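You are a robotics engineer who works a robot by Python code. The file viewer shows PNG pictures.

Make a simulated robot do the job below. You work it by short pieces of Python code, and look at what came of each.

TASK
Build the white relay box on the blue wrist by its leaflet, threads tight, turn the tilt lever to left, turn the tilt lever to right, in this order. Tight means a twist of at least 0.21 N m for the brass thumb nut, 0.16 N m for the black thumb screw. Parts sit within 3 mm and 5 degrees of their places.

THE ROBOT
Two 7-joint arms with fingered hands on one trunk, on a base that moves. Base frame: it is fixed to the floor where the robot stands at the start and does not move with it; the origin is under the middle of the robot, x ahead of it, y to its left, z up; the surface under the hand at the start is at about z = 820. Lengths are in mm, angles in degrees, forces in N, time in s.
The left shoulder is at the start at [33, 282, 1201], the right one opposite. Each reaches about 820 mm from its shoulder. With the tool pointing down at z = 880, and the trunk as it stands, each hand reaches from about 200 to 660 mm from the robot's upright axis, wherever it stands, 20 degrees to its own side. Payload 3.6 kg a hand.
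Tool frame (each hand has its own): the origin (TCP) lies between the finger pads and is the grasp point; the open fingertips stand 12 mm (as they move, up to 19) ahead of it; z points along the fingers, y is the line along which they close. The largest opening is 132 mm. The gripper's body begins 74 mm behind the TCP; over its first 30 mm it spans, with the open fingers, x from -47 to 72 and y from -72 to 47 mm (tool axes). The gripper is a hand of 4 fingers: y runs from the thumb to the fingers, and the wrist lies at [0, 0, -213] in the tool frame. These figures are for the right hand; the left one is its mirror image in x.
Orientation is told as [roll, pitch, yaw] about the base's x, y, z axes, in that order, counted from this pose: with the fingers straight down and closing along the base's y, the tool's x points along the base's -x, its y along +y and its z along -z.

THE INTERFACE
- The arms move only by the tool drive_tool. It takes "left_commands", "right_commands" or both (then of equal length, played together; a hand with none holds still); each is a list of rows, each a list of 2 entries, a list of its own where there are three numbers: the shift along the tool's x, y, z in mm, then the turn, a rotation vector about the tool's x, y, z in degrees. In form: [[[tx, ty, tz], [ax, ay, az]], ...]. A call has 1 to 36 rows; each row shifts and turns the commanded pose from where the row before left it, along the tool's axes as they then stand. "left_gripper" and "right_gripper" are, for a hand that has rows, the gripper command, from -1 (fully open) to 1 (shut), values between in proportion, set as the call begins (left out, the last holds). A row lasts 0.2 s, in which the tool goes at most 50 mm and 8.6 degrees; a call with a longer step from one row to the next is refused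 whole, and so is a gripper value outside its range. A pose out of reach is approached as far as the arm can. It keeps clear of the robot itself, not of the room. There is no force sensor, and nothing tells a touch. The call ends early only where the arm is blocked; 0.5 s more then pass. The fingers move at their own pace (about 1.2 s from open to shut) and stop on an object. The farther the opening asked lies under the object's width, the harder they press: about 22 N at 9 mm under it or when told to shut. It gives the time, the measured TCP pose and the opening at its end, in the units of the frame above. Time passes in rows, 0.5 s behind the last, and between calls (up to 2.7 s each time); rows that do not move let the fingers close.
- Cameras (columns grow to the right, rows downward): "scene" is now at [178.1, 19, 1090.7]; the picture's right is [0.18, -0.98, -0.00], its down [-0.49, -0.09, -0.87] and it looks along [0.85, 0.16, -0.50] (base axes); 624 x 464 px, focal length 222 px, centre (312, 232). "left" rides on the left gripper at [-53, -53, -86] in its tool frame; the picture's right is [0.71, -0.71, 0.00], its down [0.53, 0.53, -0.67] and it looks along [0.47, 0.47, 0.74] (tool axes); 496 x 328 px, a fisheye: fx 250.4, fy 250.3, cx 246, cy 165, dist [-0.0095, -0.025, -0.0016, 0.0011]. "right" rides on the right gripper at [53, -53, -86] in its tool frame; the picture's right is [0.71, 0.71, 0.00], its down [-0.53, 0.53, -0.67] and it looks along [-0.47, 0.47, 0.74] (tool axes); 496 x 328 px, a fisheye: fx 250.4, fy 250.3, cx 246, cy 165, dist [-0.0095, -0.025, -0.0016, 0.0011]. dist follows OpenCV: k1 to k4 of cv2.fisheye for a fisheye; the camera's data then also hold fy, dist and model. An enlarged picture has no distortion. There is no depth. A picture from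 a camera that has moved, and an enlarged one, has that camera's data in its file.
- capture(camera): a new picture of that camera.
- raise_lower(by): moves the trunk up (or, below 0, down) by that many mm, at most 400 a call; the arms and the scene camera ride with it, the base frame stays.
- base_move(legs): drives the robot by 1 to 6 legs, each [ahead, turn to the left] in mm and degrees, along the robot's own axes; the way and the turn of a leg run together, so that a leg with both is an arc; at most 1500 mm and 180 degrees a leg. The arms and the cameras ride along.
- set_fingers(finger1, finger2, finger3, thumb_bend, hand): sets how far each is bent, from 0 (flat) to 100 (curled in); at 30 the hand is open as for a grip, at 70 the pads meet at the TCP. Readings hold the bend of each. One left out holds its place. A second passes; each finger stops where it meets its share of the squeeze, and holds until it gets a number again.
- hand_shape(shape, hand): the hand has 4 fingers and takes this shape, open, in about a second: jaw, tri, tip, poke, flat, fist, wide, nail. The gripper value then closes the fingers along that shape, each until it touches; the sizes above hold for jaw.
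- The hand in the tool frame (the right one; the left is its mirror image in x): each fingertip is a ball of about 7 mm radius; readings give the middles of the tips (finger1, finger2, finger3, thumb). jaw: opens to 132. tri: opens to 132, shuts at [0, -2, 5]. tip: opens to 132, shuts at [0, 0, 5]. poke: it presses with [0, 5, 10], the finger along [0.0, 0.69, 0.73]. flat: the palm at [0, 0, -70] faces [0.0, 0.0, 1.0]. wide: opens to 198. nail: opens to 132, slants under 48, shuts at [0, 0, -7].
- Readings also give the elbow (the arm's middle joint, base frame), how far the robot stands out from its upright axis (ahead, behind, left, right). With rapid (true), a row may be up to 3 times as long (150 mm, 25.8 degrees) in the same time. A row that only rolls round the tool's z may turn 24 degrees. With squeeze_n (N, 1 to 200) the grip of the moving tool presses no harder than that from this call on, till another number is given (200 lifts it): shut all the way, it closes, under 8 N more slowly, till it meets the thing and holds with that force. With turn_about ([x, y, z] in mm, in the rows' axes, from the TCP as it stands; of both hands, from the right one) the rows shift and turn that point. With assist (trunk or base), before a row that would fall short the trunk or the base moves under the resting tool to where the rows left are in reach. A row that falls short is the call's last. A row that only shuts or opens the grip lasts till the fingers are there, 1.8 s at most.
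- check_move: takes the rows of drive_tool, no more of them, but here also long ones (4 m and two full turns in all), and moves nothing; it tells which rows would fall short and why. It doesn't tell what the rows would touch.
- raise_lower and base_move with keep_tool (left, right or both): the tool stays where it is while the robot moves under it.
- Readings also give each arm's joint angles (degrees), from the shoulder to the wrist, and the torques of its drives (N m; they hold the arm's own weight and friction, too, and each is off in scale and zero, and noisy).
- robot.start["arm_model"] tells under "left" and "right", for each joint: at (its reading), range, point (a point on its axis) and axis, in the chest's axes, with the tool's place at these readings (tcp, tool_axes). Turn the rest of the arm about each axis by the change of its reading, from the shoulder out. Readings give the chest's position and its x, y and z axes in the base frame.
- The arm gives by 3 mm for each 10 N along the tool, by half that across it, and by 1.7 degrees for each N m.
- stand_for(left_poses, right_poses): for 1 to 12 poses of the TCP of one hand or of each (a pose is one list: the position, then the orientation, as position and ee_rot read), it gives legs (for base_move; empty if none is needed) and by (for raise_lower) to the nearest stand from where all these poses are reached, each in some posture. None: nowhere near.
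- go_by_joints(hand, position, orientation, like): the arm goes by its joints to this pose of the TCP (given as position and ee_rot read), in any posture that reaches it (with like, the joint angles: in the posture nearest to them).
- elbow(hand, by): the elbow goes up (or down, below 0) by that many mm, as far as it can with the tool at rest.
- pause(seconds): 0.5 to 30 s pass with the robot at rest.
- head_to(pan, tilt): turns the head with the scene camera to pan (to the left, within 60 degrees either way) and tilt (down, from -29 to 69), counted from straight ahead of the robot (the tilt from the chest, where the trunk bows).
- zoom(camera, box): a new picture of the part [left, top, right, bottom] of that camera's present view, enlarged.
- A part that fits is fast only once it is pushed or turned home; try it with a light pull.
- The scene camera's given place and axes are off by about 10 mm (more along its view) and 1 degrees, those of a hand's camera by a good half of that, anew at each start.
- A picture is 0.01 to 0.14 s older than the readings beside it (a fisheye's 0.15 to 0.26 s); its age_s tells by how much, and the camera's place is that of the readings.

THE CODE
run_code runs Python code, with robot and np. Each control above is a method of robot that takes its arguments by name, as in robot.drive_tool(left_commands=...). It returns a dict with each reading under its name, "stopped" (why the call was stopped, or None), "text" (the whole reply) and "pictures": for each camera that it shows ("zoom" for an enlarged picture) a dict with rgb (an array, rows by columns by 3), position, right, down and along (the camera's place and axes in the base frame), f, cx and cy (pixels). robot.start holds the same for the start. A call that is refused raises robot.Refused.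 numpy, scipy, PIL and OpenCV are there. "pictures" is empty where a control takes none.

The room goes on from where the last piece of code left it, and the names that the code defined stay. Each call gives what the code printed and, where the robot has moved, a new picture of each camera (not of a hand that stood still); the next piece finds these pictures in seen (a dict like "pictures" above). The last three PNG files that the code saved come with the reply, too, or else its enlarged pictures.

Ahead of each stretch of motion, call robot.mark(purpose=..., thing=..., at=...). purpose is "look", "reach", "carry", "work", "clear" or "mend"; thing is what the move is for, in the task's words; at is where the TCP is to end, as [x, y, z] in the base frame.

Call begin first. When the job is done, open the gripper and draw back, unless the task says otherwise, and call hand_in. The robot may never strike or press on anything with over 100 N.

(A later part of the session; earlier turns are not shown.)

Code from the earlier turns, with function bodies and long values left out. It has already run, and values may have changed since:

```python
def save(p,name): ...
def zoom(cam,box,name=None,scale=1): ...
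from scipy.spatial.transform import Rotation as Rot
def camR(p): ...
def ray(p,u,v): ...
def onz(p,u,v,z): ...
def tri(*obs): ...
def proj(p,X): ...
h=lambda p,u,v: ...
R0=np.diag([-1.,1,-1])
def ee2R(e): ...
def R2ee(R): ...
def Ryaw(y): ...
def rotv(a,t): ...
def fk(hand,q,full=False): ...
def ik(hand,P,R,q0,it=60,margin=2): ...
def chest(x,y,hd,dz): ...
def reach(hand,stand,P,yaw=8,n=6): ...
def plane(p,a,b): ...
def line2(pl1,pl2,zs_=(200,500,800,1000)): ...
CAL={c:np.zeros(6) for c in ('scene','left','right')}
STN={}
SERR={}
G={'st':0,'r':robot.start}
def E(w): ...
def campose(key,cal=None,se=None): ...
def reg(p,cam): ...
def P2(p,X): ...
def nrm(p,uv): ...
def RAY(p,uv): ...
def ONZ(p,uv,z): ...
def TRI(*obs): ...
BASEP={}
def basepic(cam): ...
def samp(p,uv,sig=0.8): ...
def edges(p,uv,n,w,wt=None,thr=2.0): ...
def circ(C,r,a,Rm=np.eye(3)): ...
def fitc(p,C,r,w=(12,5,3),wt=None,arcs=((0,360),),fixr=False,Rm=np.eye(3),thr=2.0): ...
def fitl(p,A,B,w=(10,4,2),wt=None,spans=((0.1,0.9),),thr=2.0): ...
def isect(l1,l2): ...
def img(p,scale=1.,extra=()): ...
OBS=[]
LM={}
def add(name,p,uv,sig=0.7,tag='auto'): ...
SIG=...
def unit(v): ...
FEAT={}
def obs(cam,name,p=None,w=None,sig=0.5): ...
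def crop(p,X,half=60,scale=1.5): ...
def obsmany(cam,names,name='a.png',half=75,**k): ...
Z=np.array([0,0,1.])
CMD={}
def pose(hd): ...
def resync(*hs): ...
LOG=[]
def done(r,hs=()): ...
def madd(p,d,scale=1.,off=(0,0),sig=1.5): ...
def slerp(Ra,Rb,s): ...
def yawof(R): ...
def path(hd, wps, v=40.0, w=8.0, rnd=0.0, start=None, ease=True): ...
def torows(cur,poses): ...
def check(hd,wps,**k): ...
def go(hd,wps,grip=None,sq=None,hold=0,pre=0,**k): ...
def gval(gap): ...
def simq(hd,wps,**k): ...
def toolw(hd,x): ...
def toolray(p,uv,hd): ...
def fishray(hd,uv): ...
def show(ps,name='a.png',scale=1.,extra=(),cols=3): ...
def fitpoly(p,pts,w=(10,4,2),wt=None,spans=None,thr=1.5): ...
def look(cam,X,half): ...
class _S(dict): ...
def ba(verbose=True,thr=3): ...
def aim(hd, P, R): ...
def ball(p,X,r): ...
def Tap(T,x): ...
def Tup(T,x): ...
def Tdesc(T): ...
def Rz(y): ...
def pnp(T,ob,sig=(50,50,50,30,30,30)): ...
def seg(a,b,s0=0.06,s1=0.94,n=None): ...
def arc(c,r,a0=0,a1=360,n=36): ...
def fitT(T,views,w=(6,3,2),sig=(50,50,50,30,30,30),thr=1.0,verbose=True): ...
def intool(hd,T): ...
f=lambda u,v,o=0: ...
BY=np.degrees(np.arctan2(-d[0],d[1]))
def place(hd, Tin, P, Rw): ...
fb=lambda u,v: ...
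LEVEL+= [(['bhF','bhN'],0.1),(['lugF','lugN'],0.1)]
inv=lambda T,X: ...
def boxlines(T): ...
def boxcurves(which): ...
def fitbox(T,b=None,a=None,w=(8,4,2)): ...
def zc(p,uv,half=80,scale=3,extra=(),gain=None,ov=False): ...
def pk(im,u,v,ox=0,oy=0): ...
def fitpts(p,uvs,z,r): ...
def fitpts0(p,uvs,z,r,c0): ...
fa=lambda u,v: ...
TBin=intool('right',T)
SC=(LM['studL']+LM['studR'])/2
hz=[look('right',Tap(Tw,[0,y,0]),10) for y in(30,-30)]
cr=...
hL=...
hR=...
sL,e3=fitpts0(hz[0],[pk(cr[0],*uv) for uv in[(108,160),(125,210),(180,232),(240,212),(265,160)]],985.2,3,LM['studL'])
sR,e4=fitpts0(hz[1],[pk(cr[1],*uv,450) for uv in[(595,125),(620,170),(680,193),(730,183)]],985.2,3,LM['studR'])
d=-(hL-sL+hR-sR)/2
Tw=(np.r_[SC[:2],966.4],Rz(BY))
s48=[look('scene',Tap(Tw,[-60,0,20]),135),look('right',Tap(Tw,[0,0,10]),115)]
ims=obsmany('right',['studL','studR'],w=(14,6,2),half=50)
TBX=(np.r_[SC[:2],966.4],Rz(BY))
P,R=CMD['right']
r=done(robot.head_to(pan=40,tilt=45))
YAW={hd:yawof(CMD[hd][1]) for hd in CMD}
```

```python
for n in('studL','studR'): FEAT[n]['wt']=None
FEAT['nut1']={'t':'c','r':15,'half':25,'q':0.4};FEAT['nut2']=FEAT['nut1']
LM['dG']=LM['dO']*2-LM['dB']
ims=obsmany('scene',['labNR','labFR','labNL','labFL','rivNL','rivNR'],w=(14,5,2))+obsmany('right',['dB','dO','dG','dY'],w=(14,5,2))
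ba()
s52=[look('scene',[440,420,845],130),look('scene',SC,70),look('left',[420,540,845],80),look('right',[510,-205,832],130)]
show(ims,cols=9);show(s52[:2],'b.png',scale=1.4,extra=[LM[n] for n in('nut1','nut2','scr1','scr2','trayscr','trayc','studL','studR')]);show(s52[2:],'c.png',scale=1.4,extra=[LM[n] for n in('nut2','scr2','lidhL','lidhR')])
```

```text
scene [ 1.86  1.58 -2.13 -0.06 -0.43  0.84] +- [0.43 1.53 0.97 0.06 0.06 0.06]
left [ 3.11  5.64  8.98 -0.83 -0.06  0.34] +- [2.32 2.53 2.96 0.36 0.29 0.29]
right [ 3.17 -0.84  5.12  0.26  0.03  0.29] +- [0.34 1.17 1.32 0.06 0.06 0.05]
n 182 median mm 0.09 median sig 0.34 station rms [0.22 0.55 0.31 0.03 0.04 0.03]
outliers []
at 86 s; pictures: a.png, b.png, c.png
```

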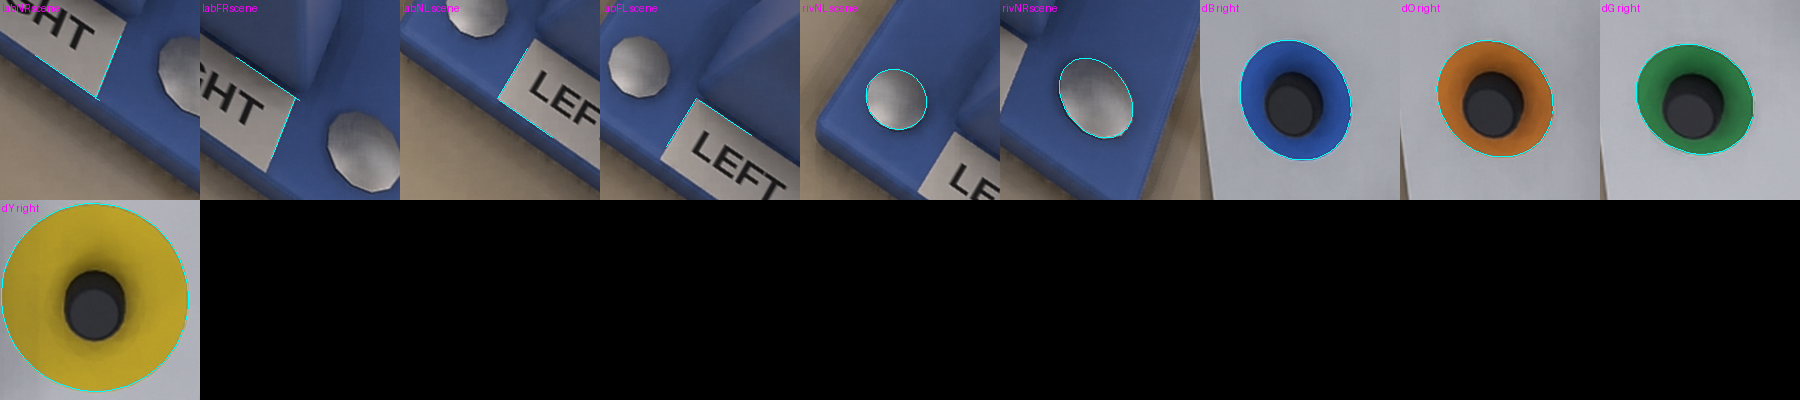

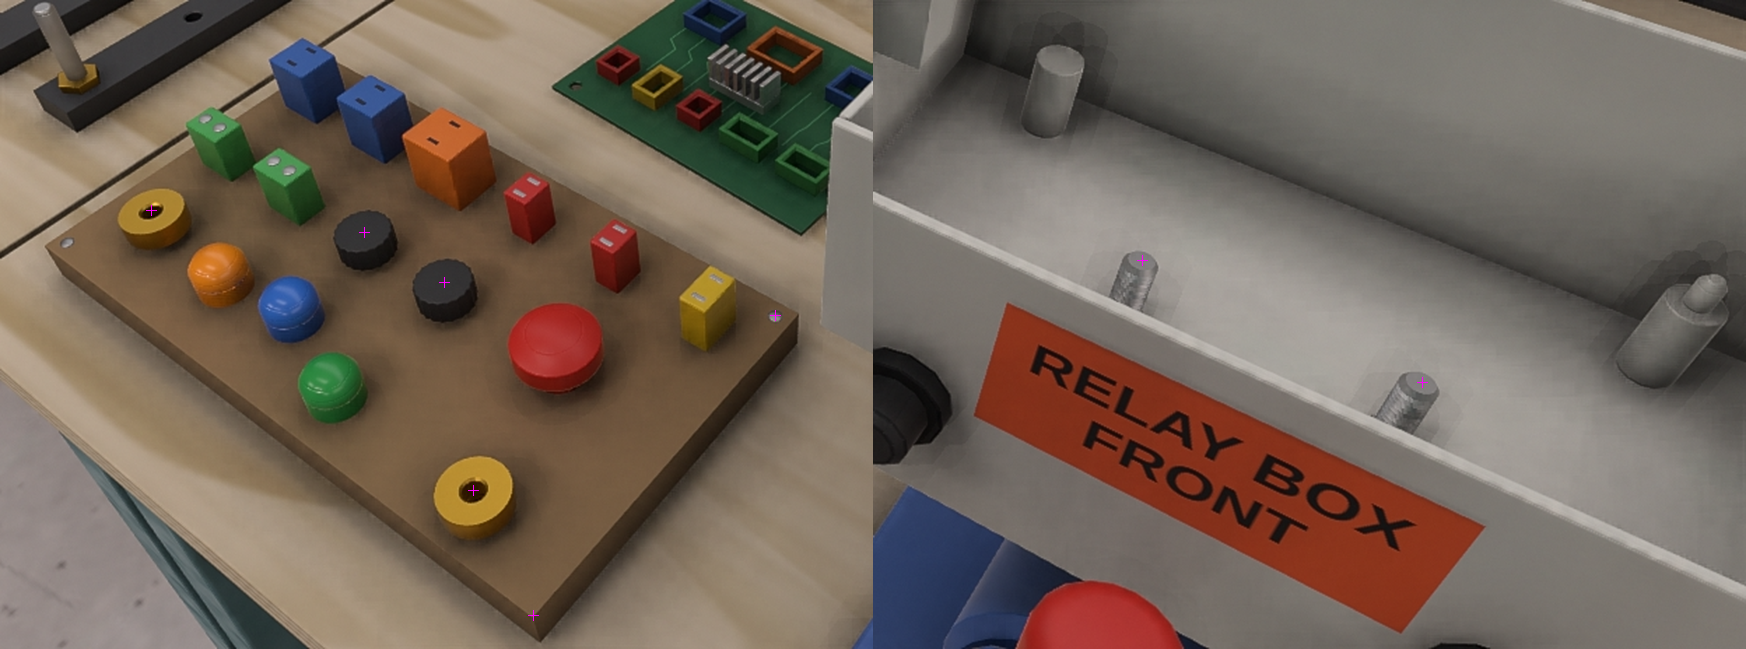

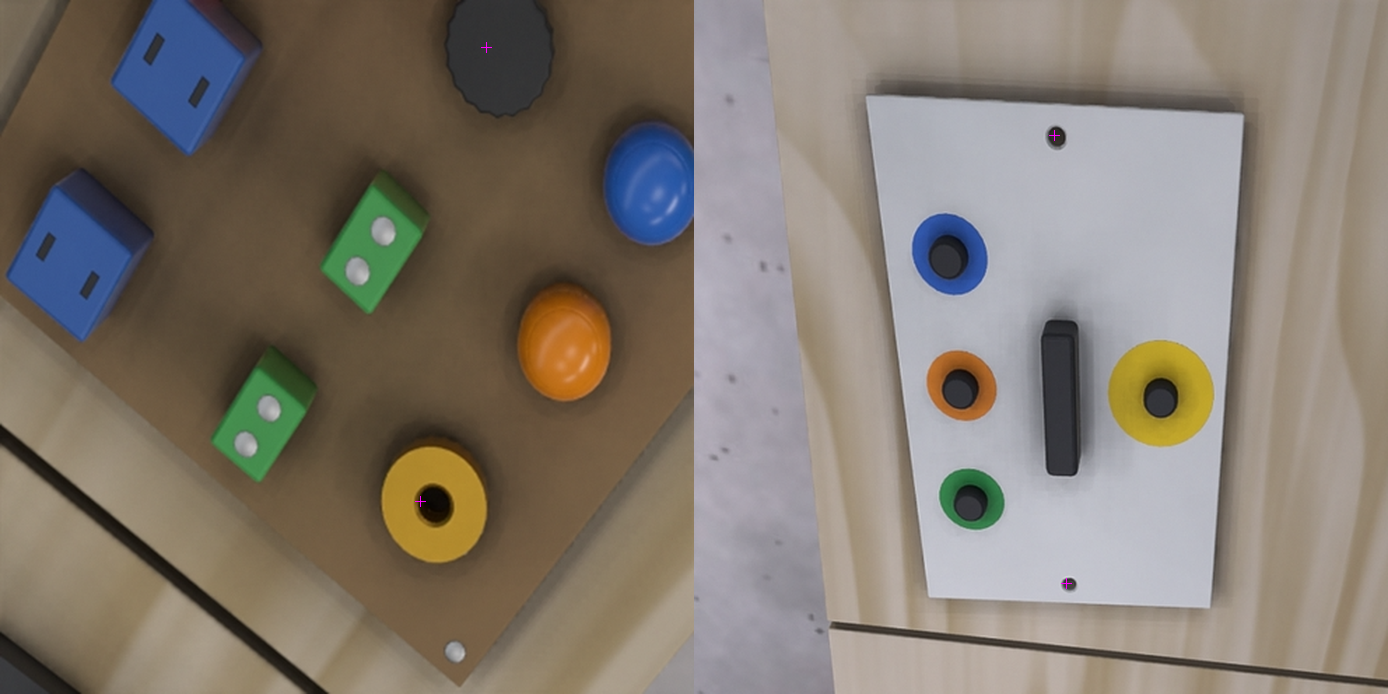

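```python
a,a2,l,rr=s52
madd(a,{'nut1':(473,489),'nut2':(152,211),'trayscr':(775,316),'trayscr2':(67,243),'scr1':(444,282),'scr2':(364,231),'pcbh':(575,85)},1.4,sig=1)
madd(l,{'nut2':(434,505),'trayscr2':(455,652),'scr2':(500,58)},1.4,sig=1.5)
madd(rr,{'lidhL':(1056,137),'lidhR':(1069,584),'lidc2':(866,95),'lidc1':(1244,114),'lidc3':(1210,608)},1.4,(694,0),sig=1)
LEVEL+=[(['trayscr','trayscr2'],0.2),(['lidhL','lidhR','dB'],0.3)]
ba(False)
ims=[]
for n in('studL','studR'):
    r=fitc(a2,LM[n],3.0,w=(4,2,2),fixr=True,thr=0.5);add(n,a2,r['uv'],0.7);ims.append(crop(a2,LM[n],25,4))
for cam,n in(('scene','nut1'),('scene','nut2'),('left','nut2')):
    p=look(cam,LM[n],20);r=fitc(p,LM[n],15,w=(8,3,2),thr=0.8);print(cam,n,r['C'],r['r'],r['q']);add(n,p,r['uv'],0.6);ims.append(zc(p,r['uv'],70,3,ov=True,extra=[circ(r['C']-12*Z,15,np.arange(0,6.4,.1))]))
ba();show(ims,cols=5)
for n in('nut1','nut2','scr1','scr2','trayscr','trayscr2','studL','studR'): print(n,LM[n],G['sd'][n])
for y in(185,-140):
    print(simq('left',[([393,346,900],140),([393,346,1100],140),([539,184,1100],185),([539,184,985],185),([539,184,985],y)]))
print(simq('left',[([393,346,900],140),([393,346,1100],140),([546,125,1100],185),([546,125,985],185)]))
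```

```text
scene nut1 [392.41 345.72 855.  ] 13.58382365736704 1.0
scene nut2 [384.21 556.22 855.01] 13.550387875222064 1.0
left nut2 [384.53 556.15 855.01] 13.653402978695917 1.0
scene [ 1.86  1.11 -2.33 -0.07 -0.43  0.84] +- [0.42 1.43 0.96 0.05 0.06 0.06]
left [ 4.32  4.57 10.41 -0.76 -0.39  0.16] +- [2.2  2.36 2.11 0.26 0.2  0.26]
right [ 3.14 -0.51  4.73  0.26  0.03  0.3 ] +- [0.34 1.12 1.28 0.06 0.06 0.05]
n 199 median mm 0.1 median sig 0.36 station rms [0.21 0.55 0.31 0.03 0.04 0.03]
outliers []
nut1 [392.48 345.77 854.99] [0.4  0.54 1.8 ]
nut2 [384.42 556.32 855.02] [0.54 0.88 1.8 ]
scr1 [444.78 430.62 854.25] [0.58 0.81 1.83]
scr2 [438.98 478.39 854.27] [0.56 0.8  1.82]
trayscr [530.2  326.66 840.81] [0.6  0.6  1.84]
trayscr2 [353.18 582.43 840.82] [0.66 1.02 1.85]
studL [538.9  184.59 985.66] [0.22 0.22 1.66]
studR [545.91 125.   985.65] [0.21 0.21 1.66]
(array([  45.,   25.,  -56.,   99., -128.,   99.,  161.]), np.float64(11.5))
(array([  77.,   34.,  -96.,  100., -102.,   66., -149.]), np.float64(10.8))
(array([  50.,   17.,  -59.,   90., -128.,   98.,  164.]), np.float64(10.7))
at 86 s; pictures: a.png
```

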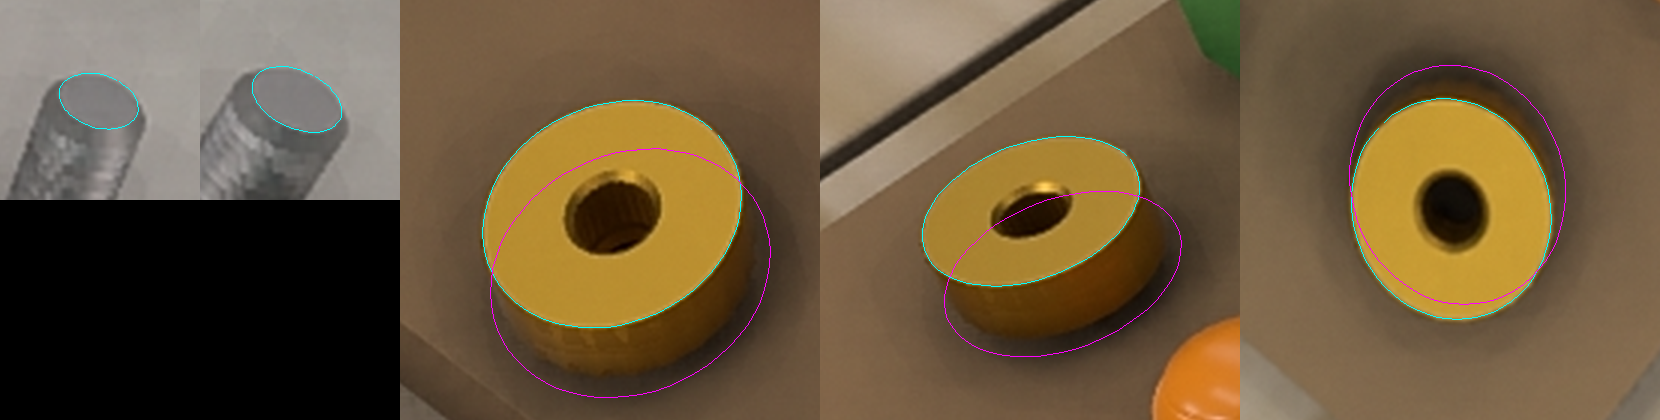

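```python
robot.mark(purpose='reach',thing='brass thumb nut',at=[392.5,345.8,855.5])
N1=LM['nut1'].copy()
wps=[([405,385,1050],100),([N1[0],N1[1]+4,915],135,25)]
check('left',wps,rnd=1)
r=go('left',wps,rnd=1,grip=gval(46),hold=0)
r=done(robot.pause(seconds=0.5),['left']);print(r['left_fingertips'])
p=look('left',N1,25);show([p,look('scene',N1+[0,0,50],90)],extra=[N1,circ(N1,13.6,np.arange(0,6.4,.1))])
```

```text
19 rows: every row is in reach
left fingertips at the last pose, as now bent (base frame): [[342.0, 401.0, 912.0], [342.0, 297.0, 912.0], [445.0, 298.0, 912.0], [445.0, 401.0, 912.0]]
st 53 t 90.7 left [393.4 350.6 914.3] [-0.2, -0.2, 135.0] gap 45.7 | dev [ 0.92  0.83 -0.7 ] [ 0.28 -0.   -0.  ] q [11, 52, -49, 126, -139, 89, 102]
st 54 t 91.2 left [393.5 350.7 914.4] [-0.2, -0.2, 135.0] gap 45.7 | dev [ 1.02  0.93 -0.6 ] [ 0.28 -0.   -0.  ] q [11, 52, -49, 126, -139, 89, 102]
[[-28.6, -0.1, 4.2], [0.6, 28.8, 5.5], [28.7, -0.4, 4.8], [-0.2, -29.9, 5.6]]
at 91 s; pictures: scene, left, a.png
```

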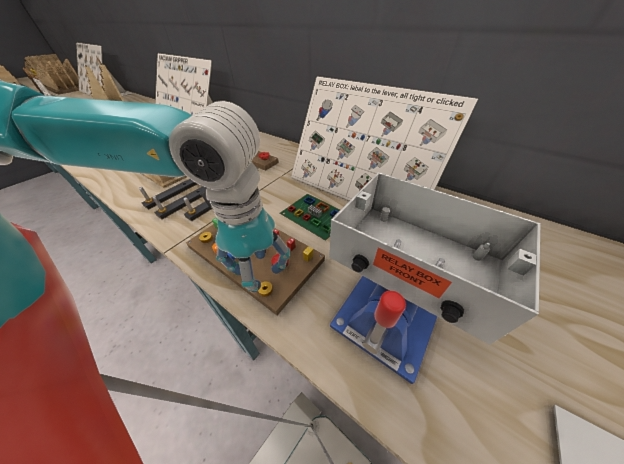

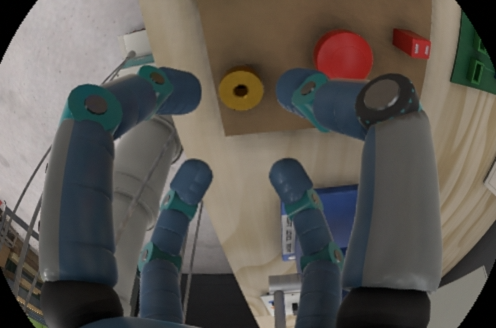

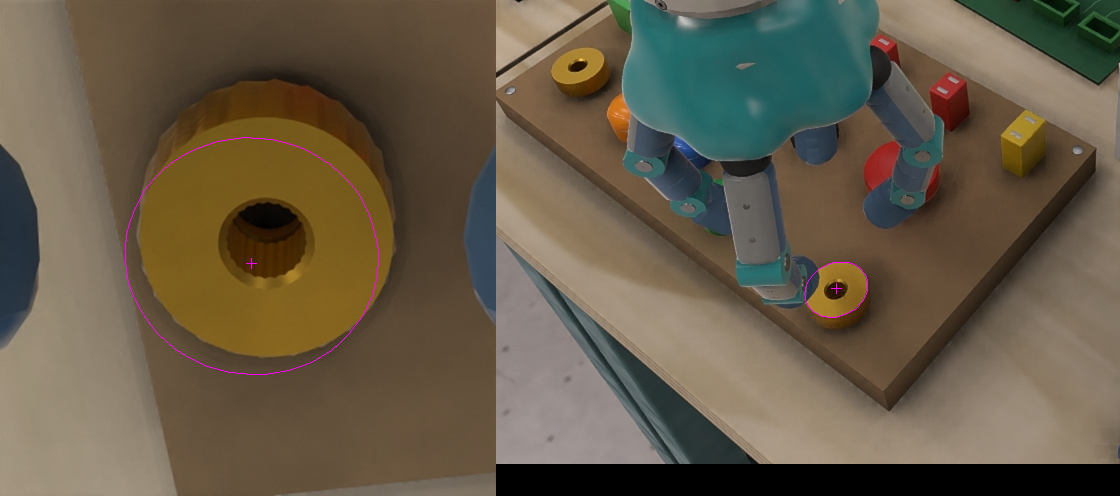

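```python
r=fitc(p,ONZ(p,(266,238),855),13.6,w=(6,3,2),thr=0.8);print(r['C'],r['r'],r['q']);add('nut1',p,r['uv'],0.6);ba(False)
for n in('rivNL','rivNR'): FEAT[n]['q']=0.5
ims=obsmany('left',['labNR','labNL','labFL','rivNL','rivNR'],w=(16,6,2),half=60)
q=look('left',LM['trayc'],20);ims.append(zc(q,P2(q,LM['trayc']),50,2,extra=[LM['trayc']]))
show(ims,cols=6);ba()
for n,uv,ax,s in [('f1 knuckle',(96,105),1,-9),('f1 distal',(158,78),1,-9),('th knuckle',(383,96),0,-9),('th distal',(309,86),0,-9),('f2 knuckle',(148,250),0,-9),('f2 distal',(168,199),0,-9),('f3 knuckle',(334,253),1,-9),('f3 distal',(313,197),1,-9)]:
    o,d=fishray('left',uv);print(n,o+d*(s-o[ax])/d[ax])
```

```text
[394.03 347.99 855.  ] 13.498365379242673 0.93
fail rivNL left 0.21
fail rivNR left 0.48
scene [ 1.81  1.29 -2.35 -0.06 -0.42  0.85] +- [0.41 1.42 0.95 0.05 0.05 0.05]
left [ 2.64  6.07 10.89 -0.7  -0.44  0.48] +- [0.75 1.22 1.33 0.1  0.13 0.11]
right [ 3.22 -0.64  4.8   0.25  0.02  0.3 ] +- [0.33 1.1  1.27 0.05 0.06 0.05]
n 203 median mm 0.09 median sig 0.36 station rms [0.21 0.52 0.29 0.03 0.04 0.03]
outliers [('labFL', (54, 'left'), 3.0)]
f1 knuckle [-50.4   -9.   -38.27]
f1 distal [-42.27  -9.   -12.97]
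th knuckle [ -9.   -51.81 -38.29]
th distal [ -9.   -38.01 -14.64]
f2 knuckle [ -9.    46.07 -34.84]
f2 distal [ -9.    37.5  -11.76]
f3 knuckle [ 41.95  -9.   -37.65]
f3 distal [ 33.74  -9.   -13.27]
at 91 s; pictures: a.png
```

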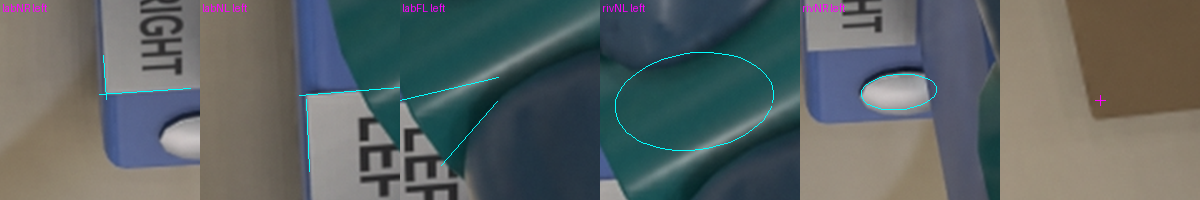

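```python
def drop(name,key): OBS[:]=[o for o in OBS if not(o['name']==name and o['key']==key)]
drop('labFL',(54,'left'));ba(False);N1=LM['nut1'].copy();print(N1,CAL['left'])
r=go('left',[aim('left',[N1[0],N1[1],856],137)],v=20)
r=go('left',[],grip=1,hold=1);print(r['left_fingertips'],r['left_joint torques'])
robot.mark(purpose='carry',thing='brass thumb nut',at=[539,184.6,1000])
P,R=CMD['left']
r=go('left',[(P+[0,0,16],R,8),(P+[0,0,45],R,20)],hold=2);print(r['left_fingertips'],r['left_joint torques'])
X=toolw('left',[0,0,1]);p=look('left',X,22);show([p,look('scene',X,60)],extra=[X,circ(X,13.6,np.arange(0,6.4,.1))])
```

```text
[392.43 346.18 854.54] [ 2.68  6.02 10.85 -0.7  -0.45  0.48]
st 55 t 92.4 left [392.8 345.5 857.3] [0.2, 0.0, 136.9] gap 45.7 | dev [1.39 0.25 0.7 ] [ 0.14  0.14 -0.1 ] q [9, 48, -52, 116, -145, 82, 100]
st 56 t 94.0 left [392.9 345.6 857.5] [0.2, 0.0, 136.9] gap 24.9 | dev [1.49 0.35 0.9 ] [ 0.14  0.14 -0.1 ] q [9, 48, -52, 116, -145, 82, 100]
[[-17.8, 0.0, 5.7], [0.1, 16.2, 3.8], [17.0, 0.3, 5.0], [0.1, -18.1, 3.6]] [4.52, 6.16, 2.85, 4.24, -0.18, 0.0, 0.12]
st 57 t 96.3 left [393.  345.5 904.2] [0.2, 0.0, 136.9] gap 24.9 | dev [1.59 0.25 2.6 ] [ 0.14  0.14 -0.1 ] q [11, 51, -50, 124, -141, 87, 103]
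[[-17.8, 0.0, 5.7], [0.1, 16.2, 3.8], [17.0, 0.3, 5.0], [0.1, -18.1, 3.6]] [4.39, 7.69, 2.77, 4.48, -0.24, 0.05, 0.16]
at 96 s; pictures: scene, left, a.png
```

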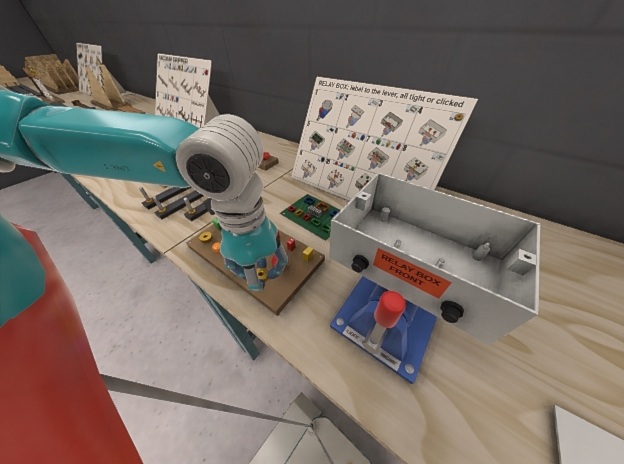

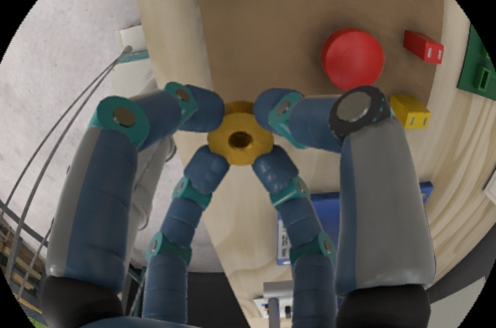

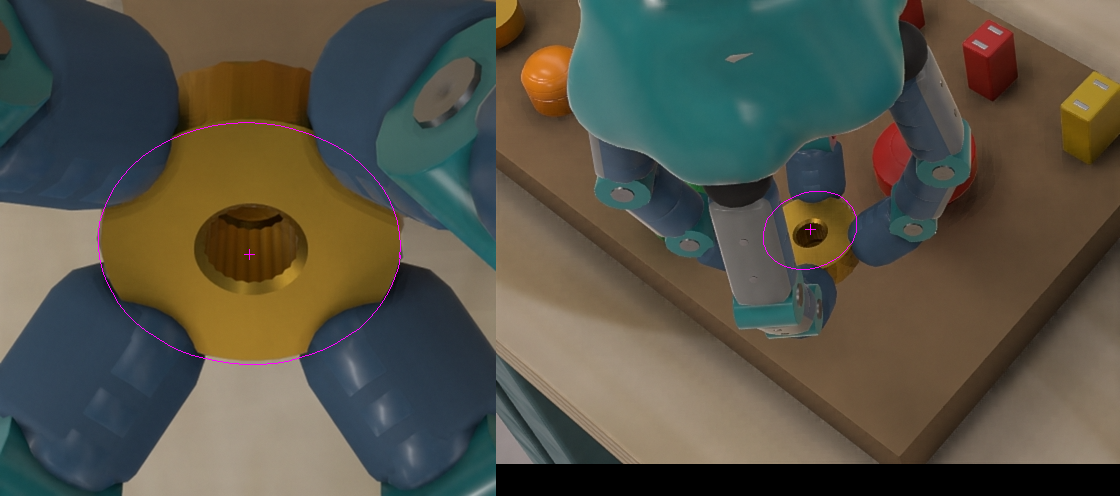

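```python
def nutcurves(R,r=13.6):
    return [arc([0,0,0],r,a0,a0+24,8) for a0 in(33,123,213,303)]+[arc([0,0,0],5.05,n=30)]
def heldT(hd,Tin): return (toolw(hd,Tin[0]),pose(hd)[1]@Tin[1])
ps=look('scene',X,40)
T0=heldT('left',(np.array([0,0,2.]),R0));T=fitT(T0,[(p,nutcurves(0)),(ps,[arc([0,0,0],5.05,n=30)])],w=(8,4,2),sig=(5,5,3,2,2,0.01),thr=0.7)
NIN=intool('left',T);print(Tdesc(NIN))
show([p,zc(ps,P2(ps,X),80,3,ov=True)])
S=LM['studL']
wps=[([400,335,1040],150),([440,290,1090],165),([S[0]-6,S[1]+6,1085],183),([S[0]-1,S[1],1027],185,20)]
check('left',wps,rnd=1.2)
```

```text
fit [392.95 345.39 902.41   0.06   0.28 136.9 ] sd [0.07 0.14 0.19 0.38 1.32 0.01] inl [0.5, 1.0, 0.6, 1.0, 0.5, 0.6]
[   0.04    0.11    1.79  179.86   -0.28 -180.  ]
13 rows: every row is in reach
left fingertips at the last pose, as now bent (base frame): [[522.0, 183.0, 1024.0], [540.0, 168.0, 1025.0], [556.0, 186.0, 1024.0], [537.0, 202.0, 1025.0]]
at 96 s; pictures: scene, a.png
```

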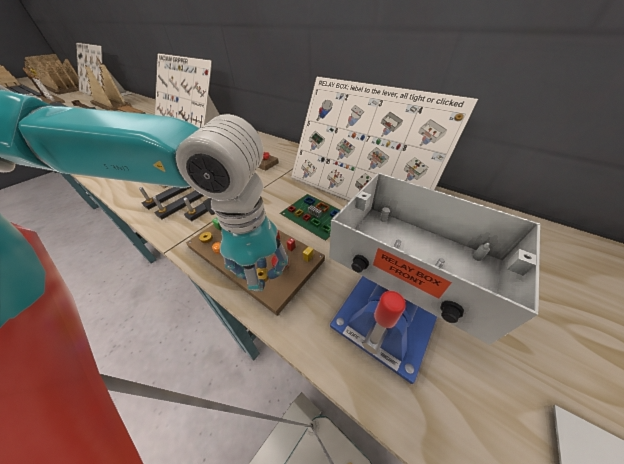

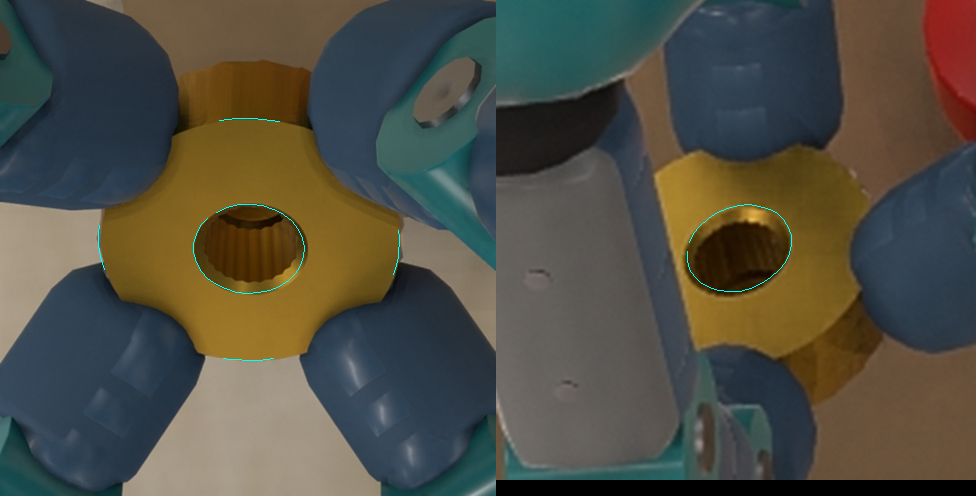

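```python
r=go('left',wps,rnd=1.2,hold=2);print(r['left_fingertips'],r['left_joint torques'])
ims=obsmany('left',['studL'],w=(14,6,2),half=60)+obsmany('scene',['labNR','labNL','labFL','rivNR','studR'],w=(8,4,2),half=50)
pa=look('left',S+[0,0,15],40);pb=look('scene',S+[0,0,25],50)
show(ims,cols=6);show([pa,pb],'b.png',scale=1.2,extra=[S,circ(S,3,np.arange(0,6.4,.1)),Tap(heldT('left',NIN),[0,0,0])])
```

```text
st 58 t 99.4 left [ 540.   183.9 1026.8] [0.1, 0.1, -175.2] gap 25.0 | dev [ 2.09 -0.76 -0.2 ] [-0.09 -0.11 -0.2 ] q [54, 30, -61, 104, -118, 98, 167]
[[-17.8, 0.0, 5.7], [0.1, 16.2, 3.8], [17.0, 0.3, 5.0], [0.1, -18.1, 3.6]] [10.79, 4.12, 4.0, 2.61, -0.18, -0.05, 0.16]
fail studL left 0.24
at 99 s; pictures: scene, left, a.png, b.png
```

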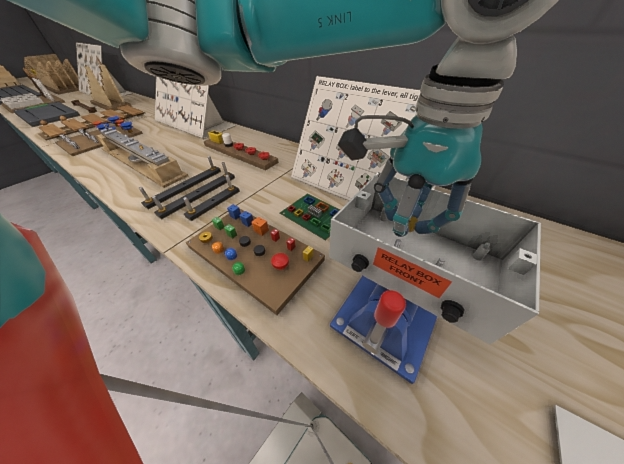

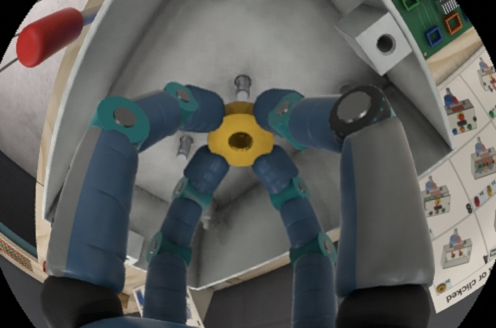

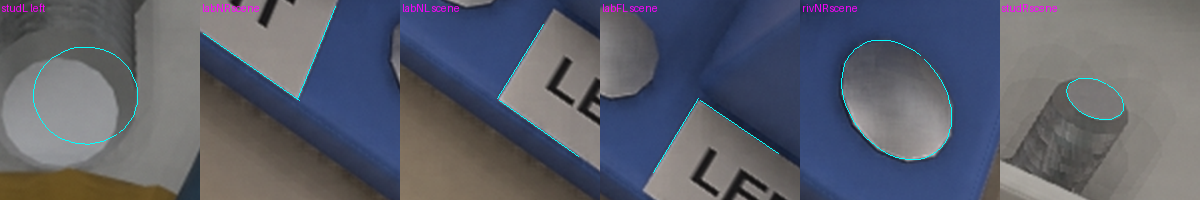

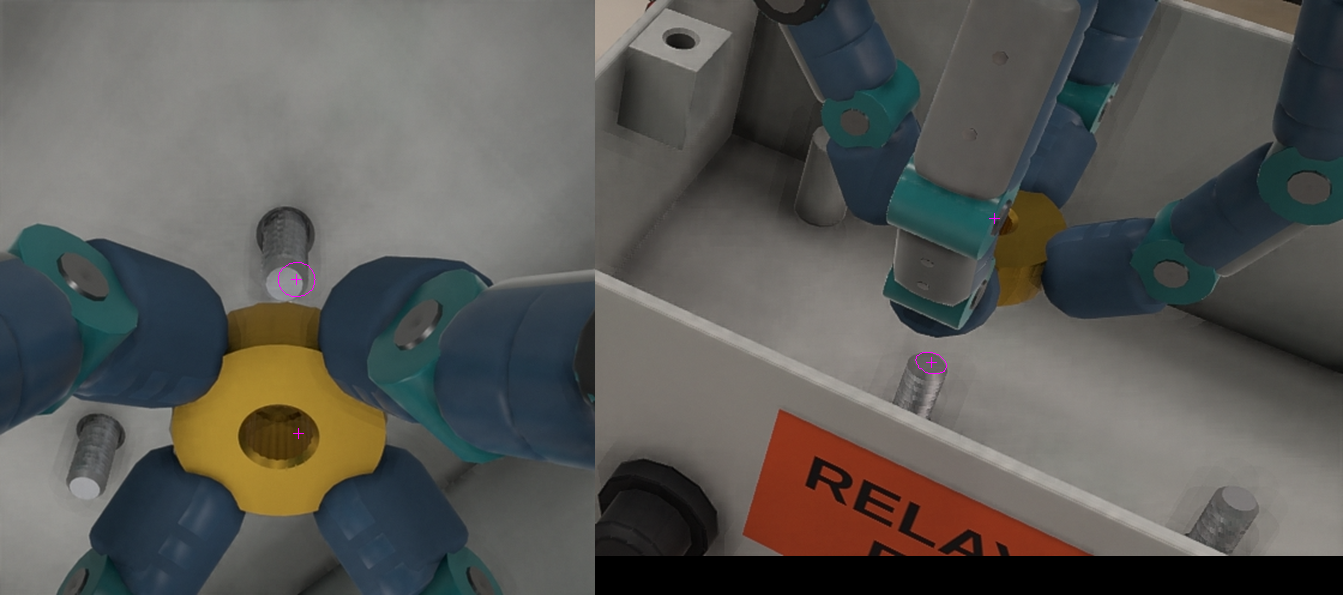

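```python
for k,s in STN.items():
    if k[1]!='scene' and k[0]>40: print(k,s['Rt'].T@(s['t']-s['piv']),Rot.from_matrix(s['Rt'].T@s['R']).as_euler('xyz',degrees=True),SERR.get(k))
print(pa['key'],{k:v for k,v in pa.items() if k in('f','cx','cy','position')},G['st'])
X=Tap(heldT('left',NIN),[0,0,0]);print(X,P2(pa,X)*1.2,NIN[0])
b=basepic('left');R,t=campose(b['key']);q=dict(b);q.update(position=t,right=R[:,0],down=R[:,1],along=R[:,2]);print(proj(q,X))
```

```text
(41, 'right') [ 52.53 -53.   -86.3 ] [-41.85   0.01  44.98] None
(42, 'right') [ 51.98 -52.54 -86.7 ] [-41.87  -0.04  44.93] None
(43, 'right') [ 52.91 -53.14 -86.46] [-42.07   0.06  44.99] [-0.2   0.16 -0.12  0.02  0.02 -0.01]
(44, 'right') [ 53.73 -53.97 -86.37] [-41.92  -0.21  45.02] None
(45, 'right') [ 53.74 -54.07 -86.37] [-41.95  -0.21  45.01] None
(46, 'right') [ 53.93 -53.23 -85.88] [-41.95  -0.18  45.  ] None
(48, 'right') [ 54.08 -53.62 -86.17] [-41.93  -0.05  45.  ] [-0.03 -0.34 -0.15 -0.02  0.    0.03]
(52, 'right') [ 53.88 -52.59 -86.48] [-41.88  -0.18  44.99] [ 0.09  0.12  0.01  0.03 -0.03 -0.  ]
(52, 'left') [-52.89 -54.35 -85.69] [-41.94  -0.01 -45.11] [ 0.15 -0.01  0.02 -0.   -0.07 -0.  ]
(54, 'left') [-52.55 -52.83 -84.03] [-41.89  -0.04 -44.95] [-0.03 -0.06  0.02 -0.03  0.01 -0.02]
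(57, 'left') [-52.17 -52.24 -84.08] [-41.91   0.07 -45.08] None
(58, 'left') [-54.19 -50.68 -84.98] [-41.86   0.06 -44.95] None
(58, 'left') {'position': array([ 481.6,  230. , 1111.6]), 'f': 670.5, 'cx': 246.0, 'cy': 426.3} 58
[ 540.05  183.79 1025.01] [298.68 434.47] [0.04 0.11 1.79]
[247.08 141.09]
at 99 s; pictures: none, as the robot has not moved
```

```python
FEAT['studL']['wt']=(-.33,-.33,-.33);FEAT['studR']['wt']=(-.33,-.33,-.33)
for n,uv in(('studL',(284,283)),('studR',(84,488))):
    q=look('left',LM[n],10);r=fitc(q,ONZ(pa,np.array(uv)/1.2,LM[n][2]),3,w=(6,3,2),wt=(-.33,-.33,-.33),fixr=True);add(n,q,r['uv'],0.6);print(r['q'])
NOM={'right':np.array([53.03,-53.03,-86.]),'left':np.array([-53.03,-53.03,-86.])}
for k,s in STN.items():
    if k[1]!='scene': s.setdefault('tg',s['t'].copy());s['tt']=s['piv']+s['Rt']@NOM[k[1]]
import copy
keep=copy.deepcopy((CAL,SERR,LM))
for al in(0,0.5,1):
    for k,s in STN.items():
        if k[1]!='scene': s['t']=s['tg']*(1-al)+s['tt']*al
    ba(False);ks=[k for k in SERR if k[1]!='scene' and k not in((5,'right'),(9,'right'))]
    print(al,'rms',np.sqrt(np.mean([SERR[k]**2 for k in ks],0)),CAL['left'],CAL['right'])
    print('   ',[(k[0],np.round(SERR[k][:3],1).tolist()) for k in ks])
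print([(k[0],np.round(STN[k]['tg']-STN[k]['tt'],1).tolist()) for k in ks])
```

```text
0.93
1.0
0 rms [0.3  0.3  0.19 0.04 0.05 0.03] [ 4.59  5.45 10.92 -0.75 -0.68  0.33] [ 3.18 -0.76  4.85  0.23 -0.02  0.32]
    [(0, [-0.1, 0.0, -0.0]), (0, [0.1, 0.0, 0.1]), (3, [0.1, -0.1, -0.0]), (7, [0.6, -0.4, -0.3]), (10, [-0.3, 0.3, 0.5]), (14, [-0.1, 0.6, 0.0]), (18, [-0.4, -0.4, -0.1]), (43, [-0.1, 0.1, -0.1]), (48, [0.0, -0.5, -0.1]), (52, [0.2, 0.1, -0.0]), (52, [0.2, -0.1, 0.0]), (54, [-0.6, -0.1, 0.1]), (58, [0.4, 0.5, -0.1])]
0.5 rms [0.16 0.19 0.13 0.04 0.03 0.03] [ 3.28  5.47 11.63 -0.66 -0.49  0.44] [ 3.1  -1.19  5.04  0.2   0.02  0.32]
    [(0, [-0.1, -0.0, -0.0]), (0, [0.0, 0.0, 0.0]), (3, [0.1, 0.1, 0.0]), (7, [0.1, -0.1, -0.1]), (10, [0.1, 0.2, 0.3]), (14, [0.1, 0.4, 0.1]), (18, [-0.3, -0.4, -0.3]), (43, [-0.0, -0.1, 0.0]), (48, [-0.1, -0.1, -0.0]), (52, [0.2, 0.1, 0.0]), (52, [0.1, -0.1, 0.0]), (54, [-0.3, -0.1, 0.0]), (58, [0.1, 0.2, -0.0])]
1 rms [0.24 0.19 0.15 0.05 0.04 0.03] [ 1.94  5.46 12.37 -0.58 -0.29  0.56] [ 3.02 -1.66  5.3   0.18  0.07  0.31]
    [(0, [-0.1, -0.1, 0.0]), (0, [-0.0, -0.0, -0.0]), (3, [0.2, 0.2, 0.1]), (7, [-0.4, 0.2, 0.1]), (10, [0.5, -0.0, 0.1]), (14, [0.2, 0.3, 0.1]), (18, [-0.2, -0.4, -0.5]), (43, [0.1, -0.3, 0.1]), (48, [-0.3, 0.2, 0.1]), (52, [0.2, 0.1, 0.1]), (52, [0.1, -0.0, 0.0]), (54, [0.1, -0.1, -0.1]), (58, [-0.1, -0.1, 0.0])]
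[(0, [0.0, -0.5, -0.4]), (0, [-0.5, 0.4, -0.8]), (3, [0.6, 2.0, 0.4]), (7, [-2.0, 0.9, 0.4]), (10, [0.6, -0.2, -1.6]), (14, [0.4, -0.3, 0.1]), (18, [0.1, 0.0, -1.3]), (43, [-0.1, -0.1, 0.5]), (48, [-0.7, 1.0, 0.2]), (52, [0.8, 0.5, 0.5]), (52, [-0.1, -1.3, -0.3]), (54, [0.2, -0.5, -2.0]), (58, [-1.0, -2.4, -1.0])]
at 99 s; pictures: 391_zoom.png, 392_zoom.png
```

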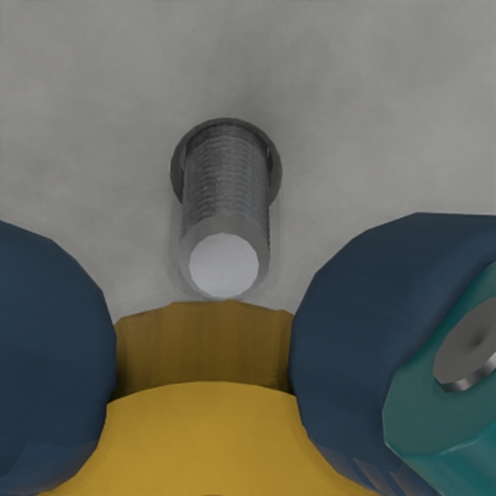

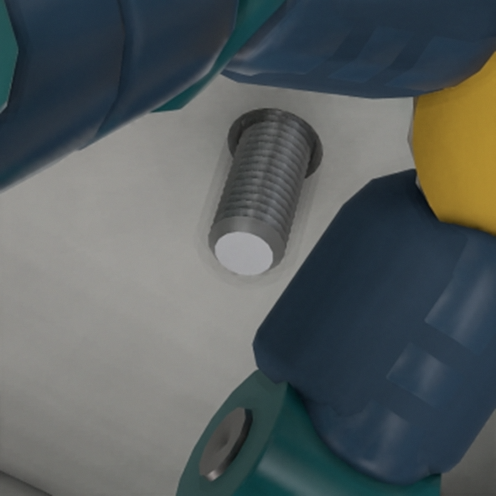

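```python
MNT={}
for hd in('left','right'):
    MNT[hd]=Rot.from_matrix([s['Rt'].T@s['R'] for k,s in STN.items() if k[1]==hd]).mean().as_matrix()
def fuse(s,hd):
    s.setdefault('raw',(s.get('tg',s['t']).copy(),s['R'].copy(),s['piv'].copy(),s['Rt'].copy()));tg,Rg,Pr,Rr=s['raw']
    s['Rt']=slerp(Rr,Rg@MNT[hd].T,0.5);s['piv']=(Pr+tg-s['Rt']@NOM[hd])/2;s['t']=s['piv']+s['Rt']@NOM[hd];s['R']=s['Rt']@MNT[hd]
for k,s in STN.items():
    if k[1]!='scene': fuse(s,k[1])
def reg(p,cam):
    key=(G['st'],cam)
    if key not in STN:
        STN[key]={'R':camR(p),'t':np.array(p['position'],float),'piv':np.array(p['position'] if cam=='scene' else G['r'][cam+'_position'],float),'Rt':None if cam=='scene' else ee2R(G['r'][cam+'_ee_rot'])}
        if cam!='scene': fuse(STN[key],cam)
    p['key']=key;return p
def pose(hd):
    key=basepic(hd)['key'];s=STN[key];se=SERR.get(key,np.zeros(6));return s['piv']+se[:3],E(se[3:])@s['Rt']
def done(r,hs=()):
    G['r']=r;G['st']+=1;LOG.append({k:v for k,v in r.items() if k!='pictures'})
    for c,p in (r.get('pictures') or {}).items():
        if c in CAL: BASEP[(G['st'],c)]=reg(p,c)
    if r['stopped']: print('STOPPED:',r['stopped'])
    for hd in hs:
        P,R=pose(hd);print('st',G['st'],'t',r['time_s'],hd,np.round(P,1),np.round(R2ee(R),1),'gap',r[hd+'_finger_gap'],'| dev',np.round(P-CMD[hd][0],1),np.round(np.degrees(Rot.from_matrix(R@CMD[hd][1].T).as_rotvec()),1),'q7',r[hd+'_joint angles'][6],'tq',r[hd+'_joint torques'])
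    return r
for c in('left','right'): SIG[c]=np.array([.45,.45,.45,.06,.06,.06])
SIG['scene']=np.array([.6,.6,.6,.08,.08,.08])
ba()
pn=look('left',toolw('left',[0,0,2]),22)
T=fitT(heldT('left',NIN),[(pn,nutcurves(0))],w=(14,6,3,2),sig=(5,5,0.7,1,1,0.01),thr=0.7);NIN=intool('left',T);print('nut in tool',Tdesc(NIN))
print('nut-stud',Tap(T,[0,0,-14.3])-LM['studL'],'dev',pose('left')[0]-CMD['left'][0],SERR[pn['key']])
show([pn],scale=0.8)
```

```text
scene [ 2.02  1.58 -2.52 -0.02 -0.4   0.88] +- [0.44 1.36 0.97 0.05 0.06 0.05]
left [ 3.39  5.43 11.5  -0.69 -0.53  0.44] +- [0.58 1.13 1.25 0.09 0.11 0.09]
right [ 3.23 -0.88  4.69  0.22 -0.02  0.35] +- [0.37 1.08 1.25 0.06 0.06 0.05]
n 209 median mm 0.07 median sig 0.32 station rms [0.22 0.32 0.31 0.02 0.01 0.03]
outliers []
fit [ 539.5   183.52 1025.19   -0.13    0.44 -175.2 ] sd [0.19 0.17 0.33 0.72 0.67 0.01] inl [0.8, 1.0, 1.0, 1.0, 0.2]
nut in tool [  -0.15   -0.65    1.05  179.81   -0.34 -180.  ]
nut-stud [ 0.67 -0.87 25.42] dev [ 1.79 -1.78 -0.76] [ 0.19  0.18 -0.03 -0.   -0.    0.01]
at 99 s; pictures: a.png
```

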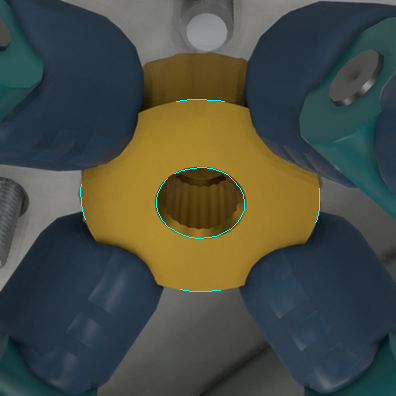

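```python
robot.mark(purpose='carry',thing='brass thumb nut',at=[539,184.4,998])
P,R=CMD['left'];d=np.array([-0.7,0.9,0])
r=go('left',[(P+d-[0,0,20],R,8),(P+d-[0,0,29],R,3)],hold=2)
T=heldT('left',NIN);print(Tdesc(T),T[0]-LM['studL'])
pn=look('left',toolw('left',[0,0,2]),22);pb=look('scene',LM['studL']+[0,0,5],30)
show([pn,pb],extra=[circ(T[0],13.6,np.arange(0,6.4,.1)),LM['studL']])
```

```text
st 59 t 101.5 left [ 538.5  184.7 1000.4] [   0.1    0.2 -175.2] gap 25.0 | dev [ 1.3 -0.8  2.4] [-0.1 -0.2 -0.2] q7 165.9 tq [9.3, 5.08, 3.31, 1.52, -0.1, 0.38, 0.06]
[ 538.34  185.37  999.39   -0.09    0.55 -175.21] [-0.59  0.94 13.92]
at 102 s; pictures: scene, left, a.png
```

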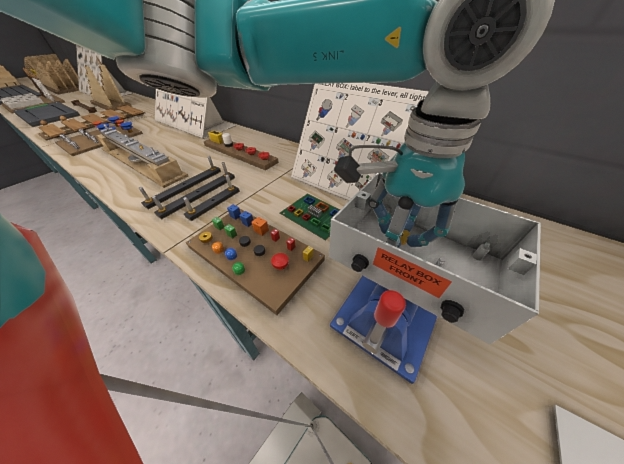

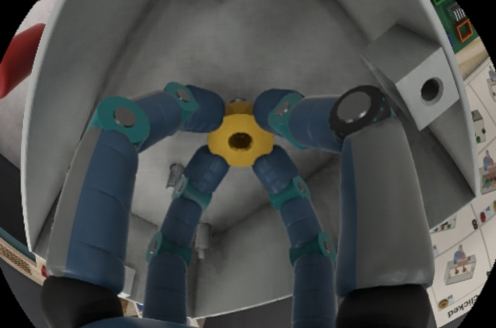

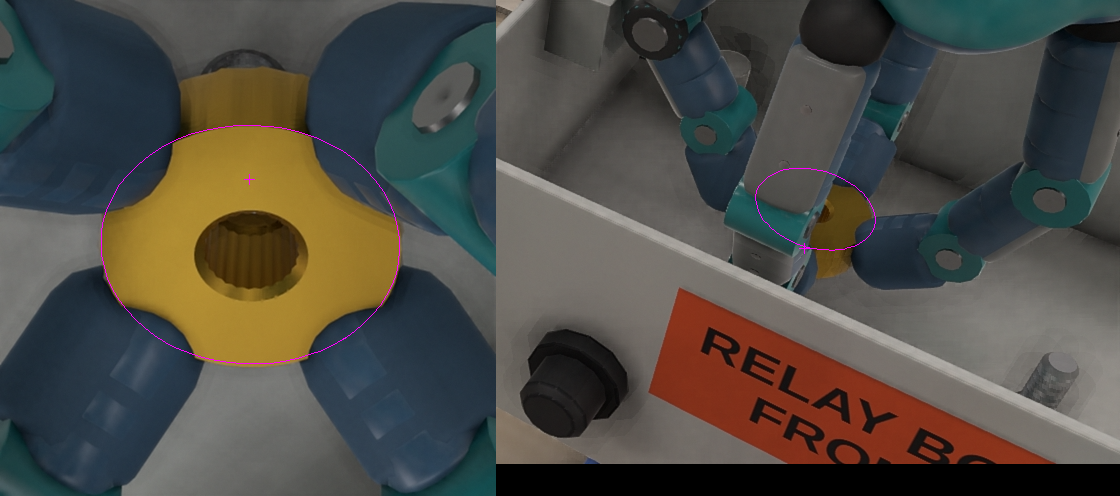

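```python
def rows(hd,rw,grip=None,sq=None,quiet=False,**kw):
    a={hd+'_commands':[[list(map(float,t)),list(map(float,w))] for t,w in rw]};a.update(kw)
    if grip is not None: a[hd+'_gripper']=float(grip)
    if sq is not None: a['squeeze_n']=sq
    r=robot.drive_tool(**a);P,R=CMD[hd]
    for t,w in rw: P=P+R@np.array(t,float);R=R@E(np.array(w,float));YAW[hd]-=w[2]
    CMD[hd]=(P,R);done(r,[] if quiet else [hd]);return r
O=[0,0,0]
def rollrows(ang,step=24.):
    n=int(np.ceil(abs(ang)/step))+1;sp=np.ones(n);sp[0]=sp[-1]=0.5;return [(O,[0,0,ang*s/sp.sum()]) for s in sp]
robot.mark(purpose='work',thing='brass thumb nut',at=[539,184.4,983])
r=rows('left',rollrows(325,16)+[(O,O)]*2)
T=heldT('left',NIN);print(Tdesc(T),T[0]-LM['studL'])
pn=look('left',toolw('left',[0,0,2]),22);pb=look('scene',LM['studL']+[0,0,5],30)
show([pn,pb],extra=[circ(T[0],13.6,np.arange(0,6.4,.1)),LM['studL']])
```

```text
st 60 t 106.5 left [538.9 183.8 998.8] [   0.1    0.2 -140.3] gap 25.0 | dev [ 1.6 -1.8  0.8] [ 0.  -0.2 -0.3] q7 -148.4 tq [11.62, 5.5, 3.51, 0.47, -0.2, 0.76, 0.15]
[ 538.33  184.2   997.7    -0.12    0.49 -140.26] [-0.61 -0.22 12.23]
at 106 s; pictures: scene, left, a.png
```

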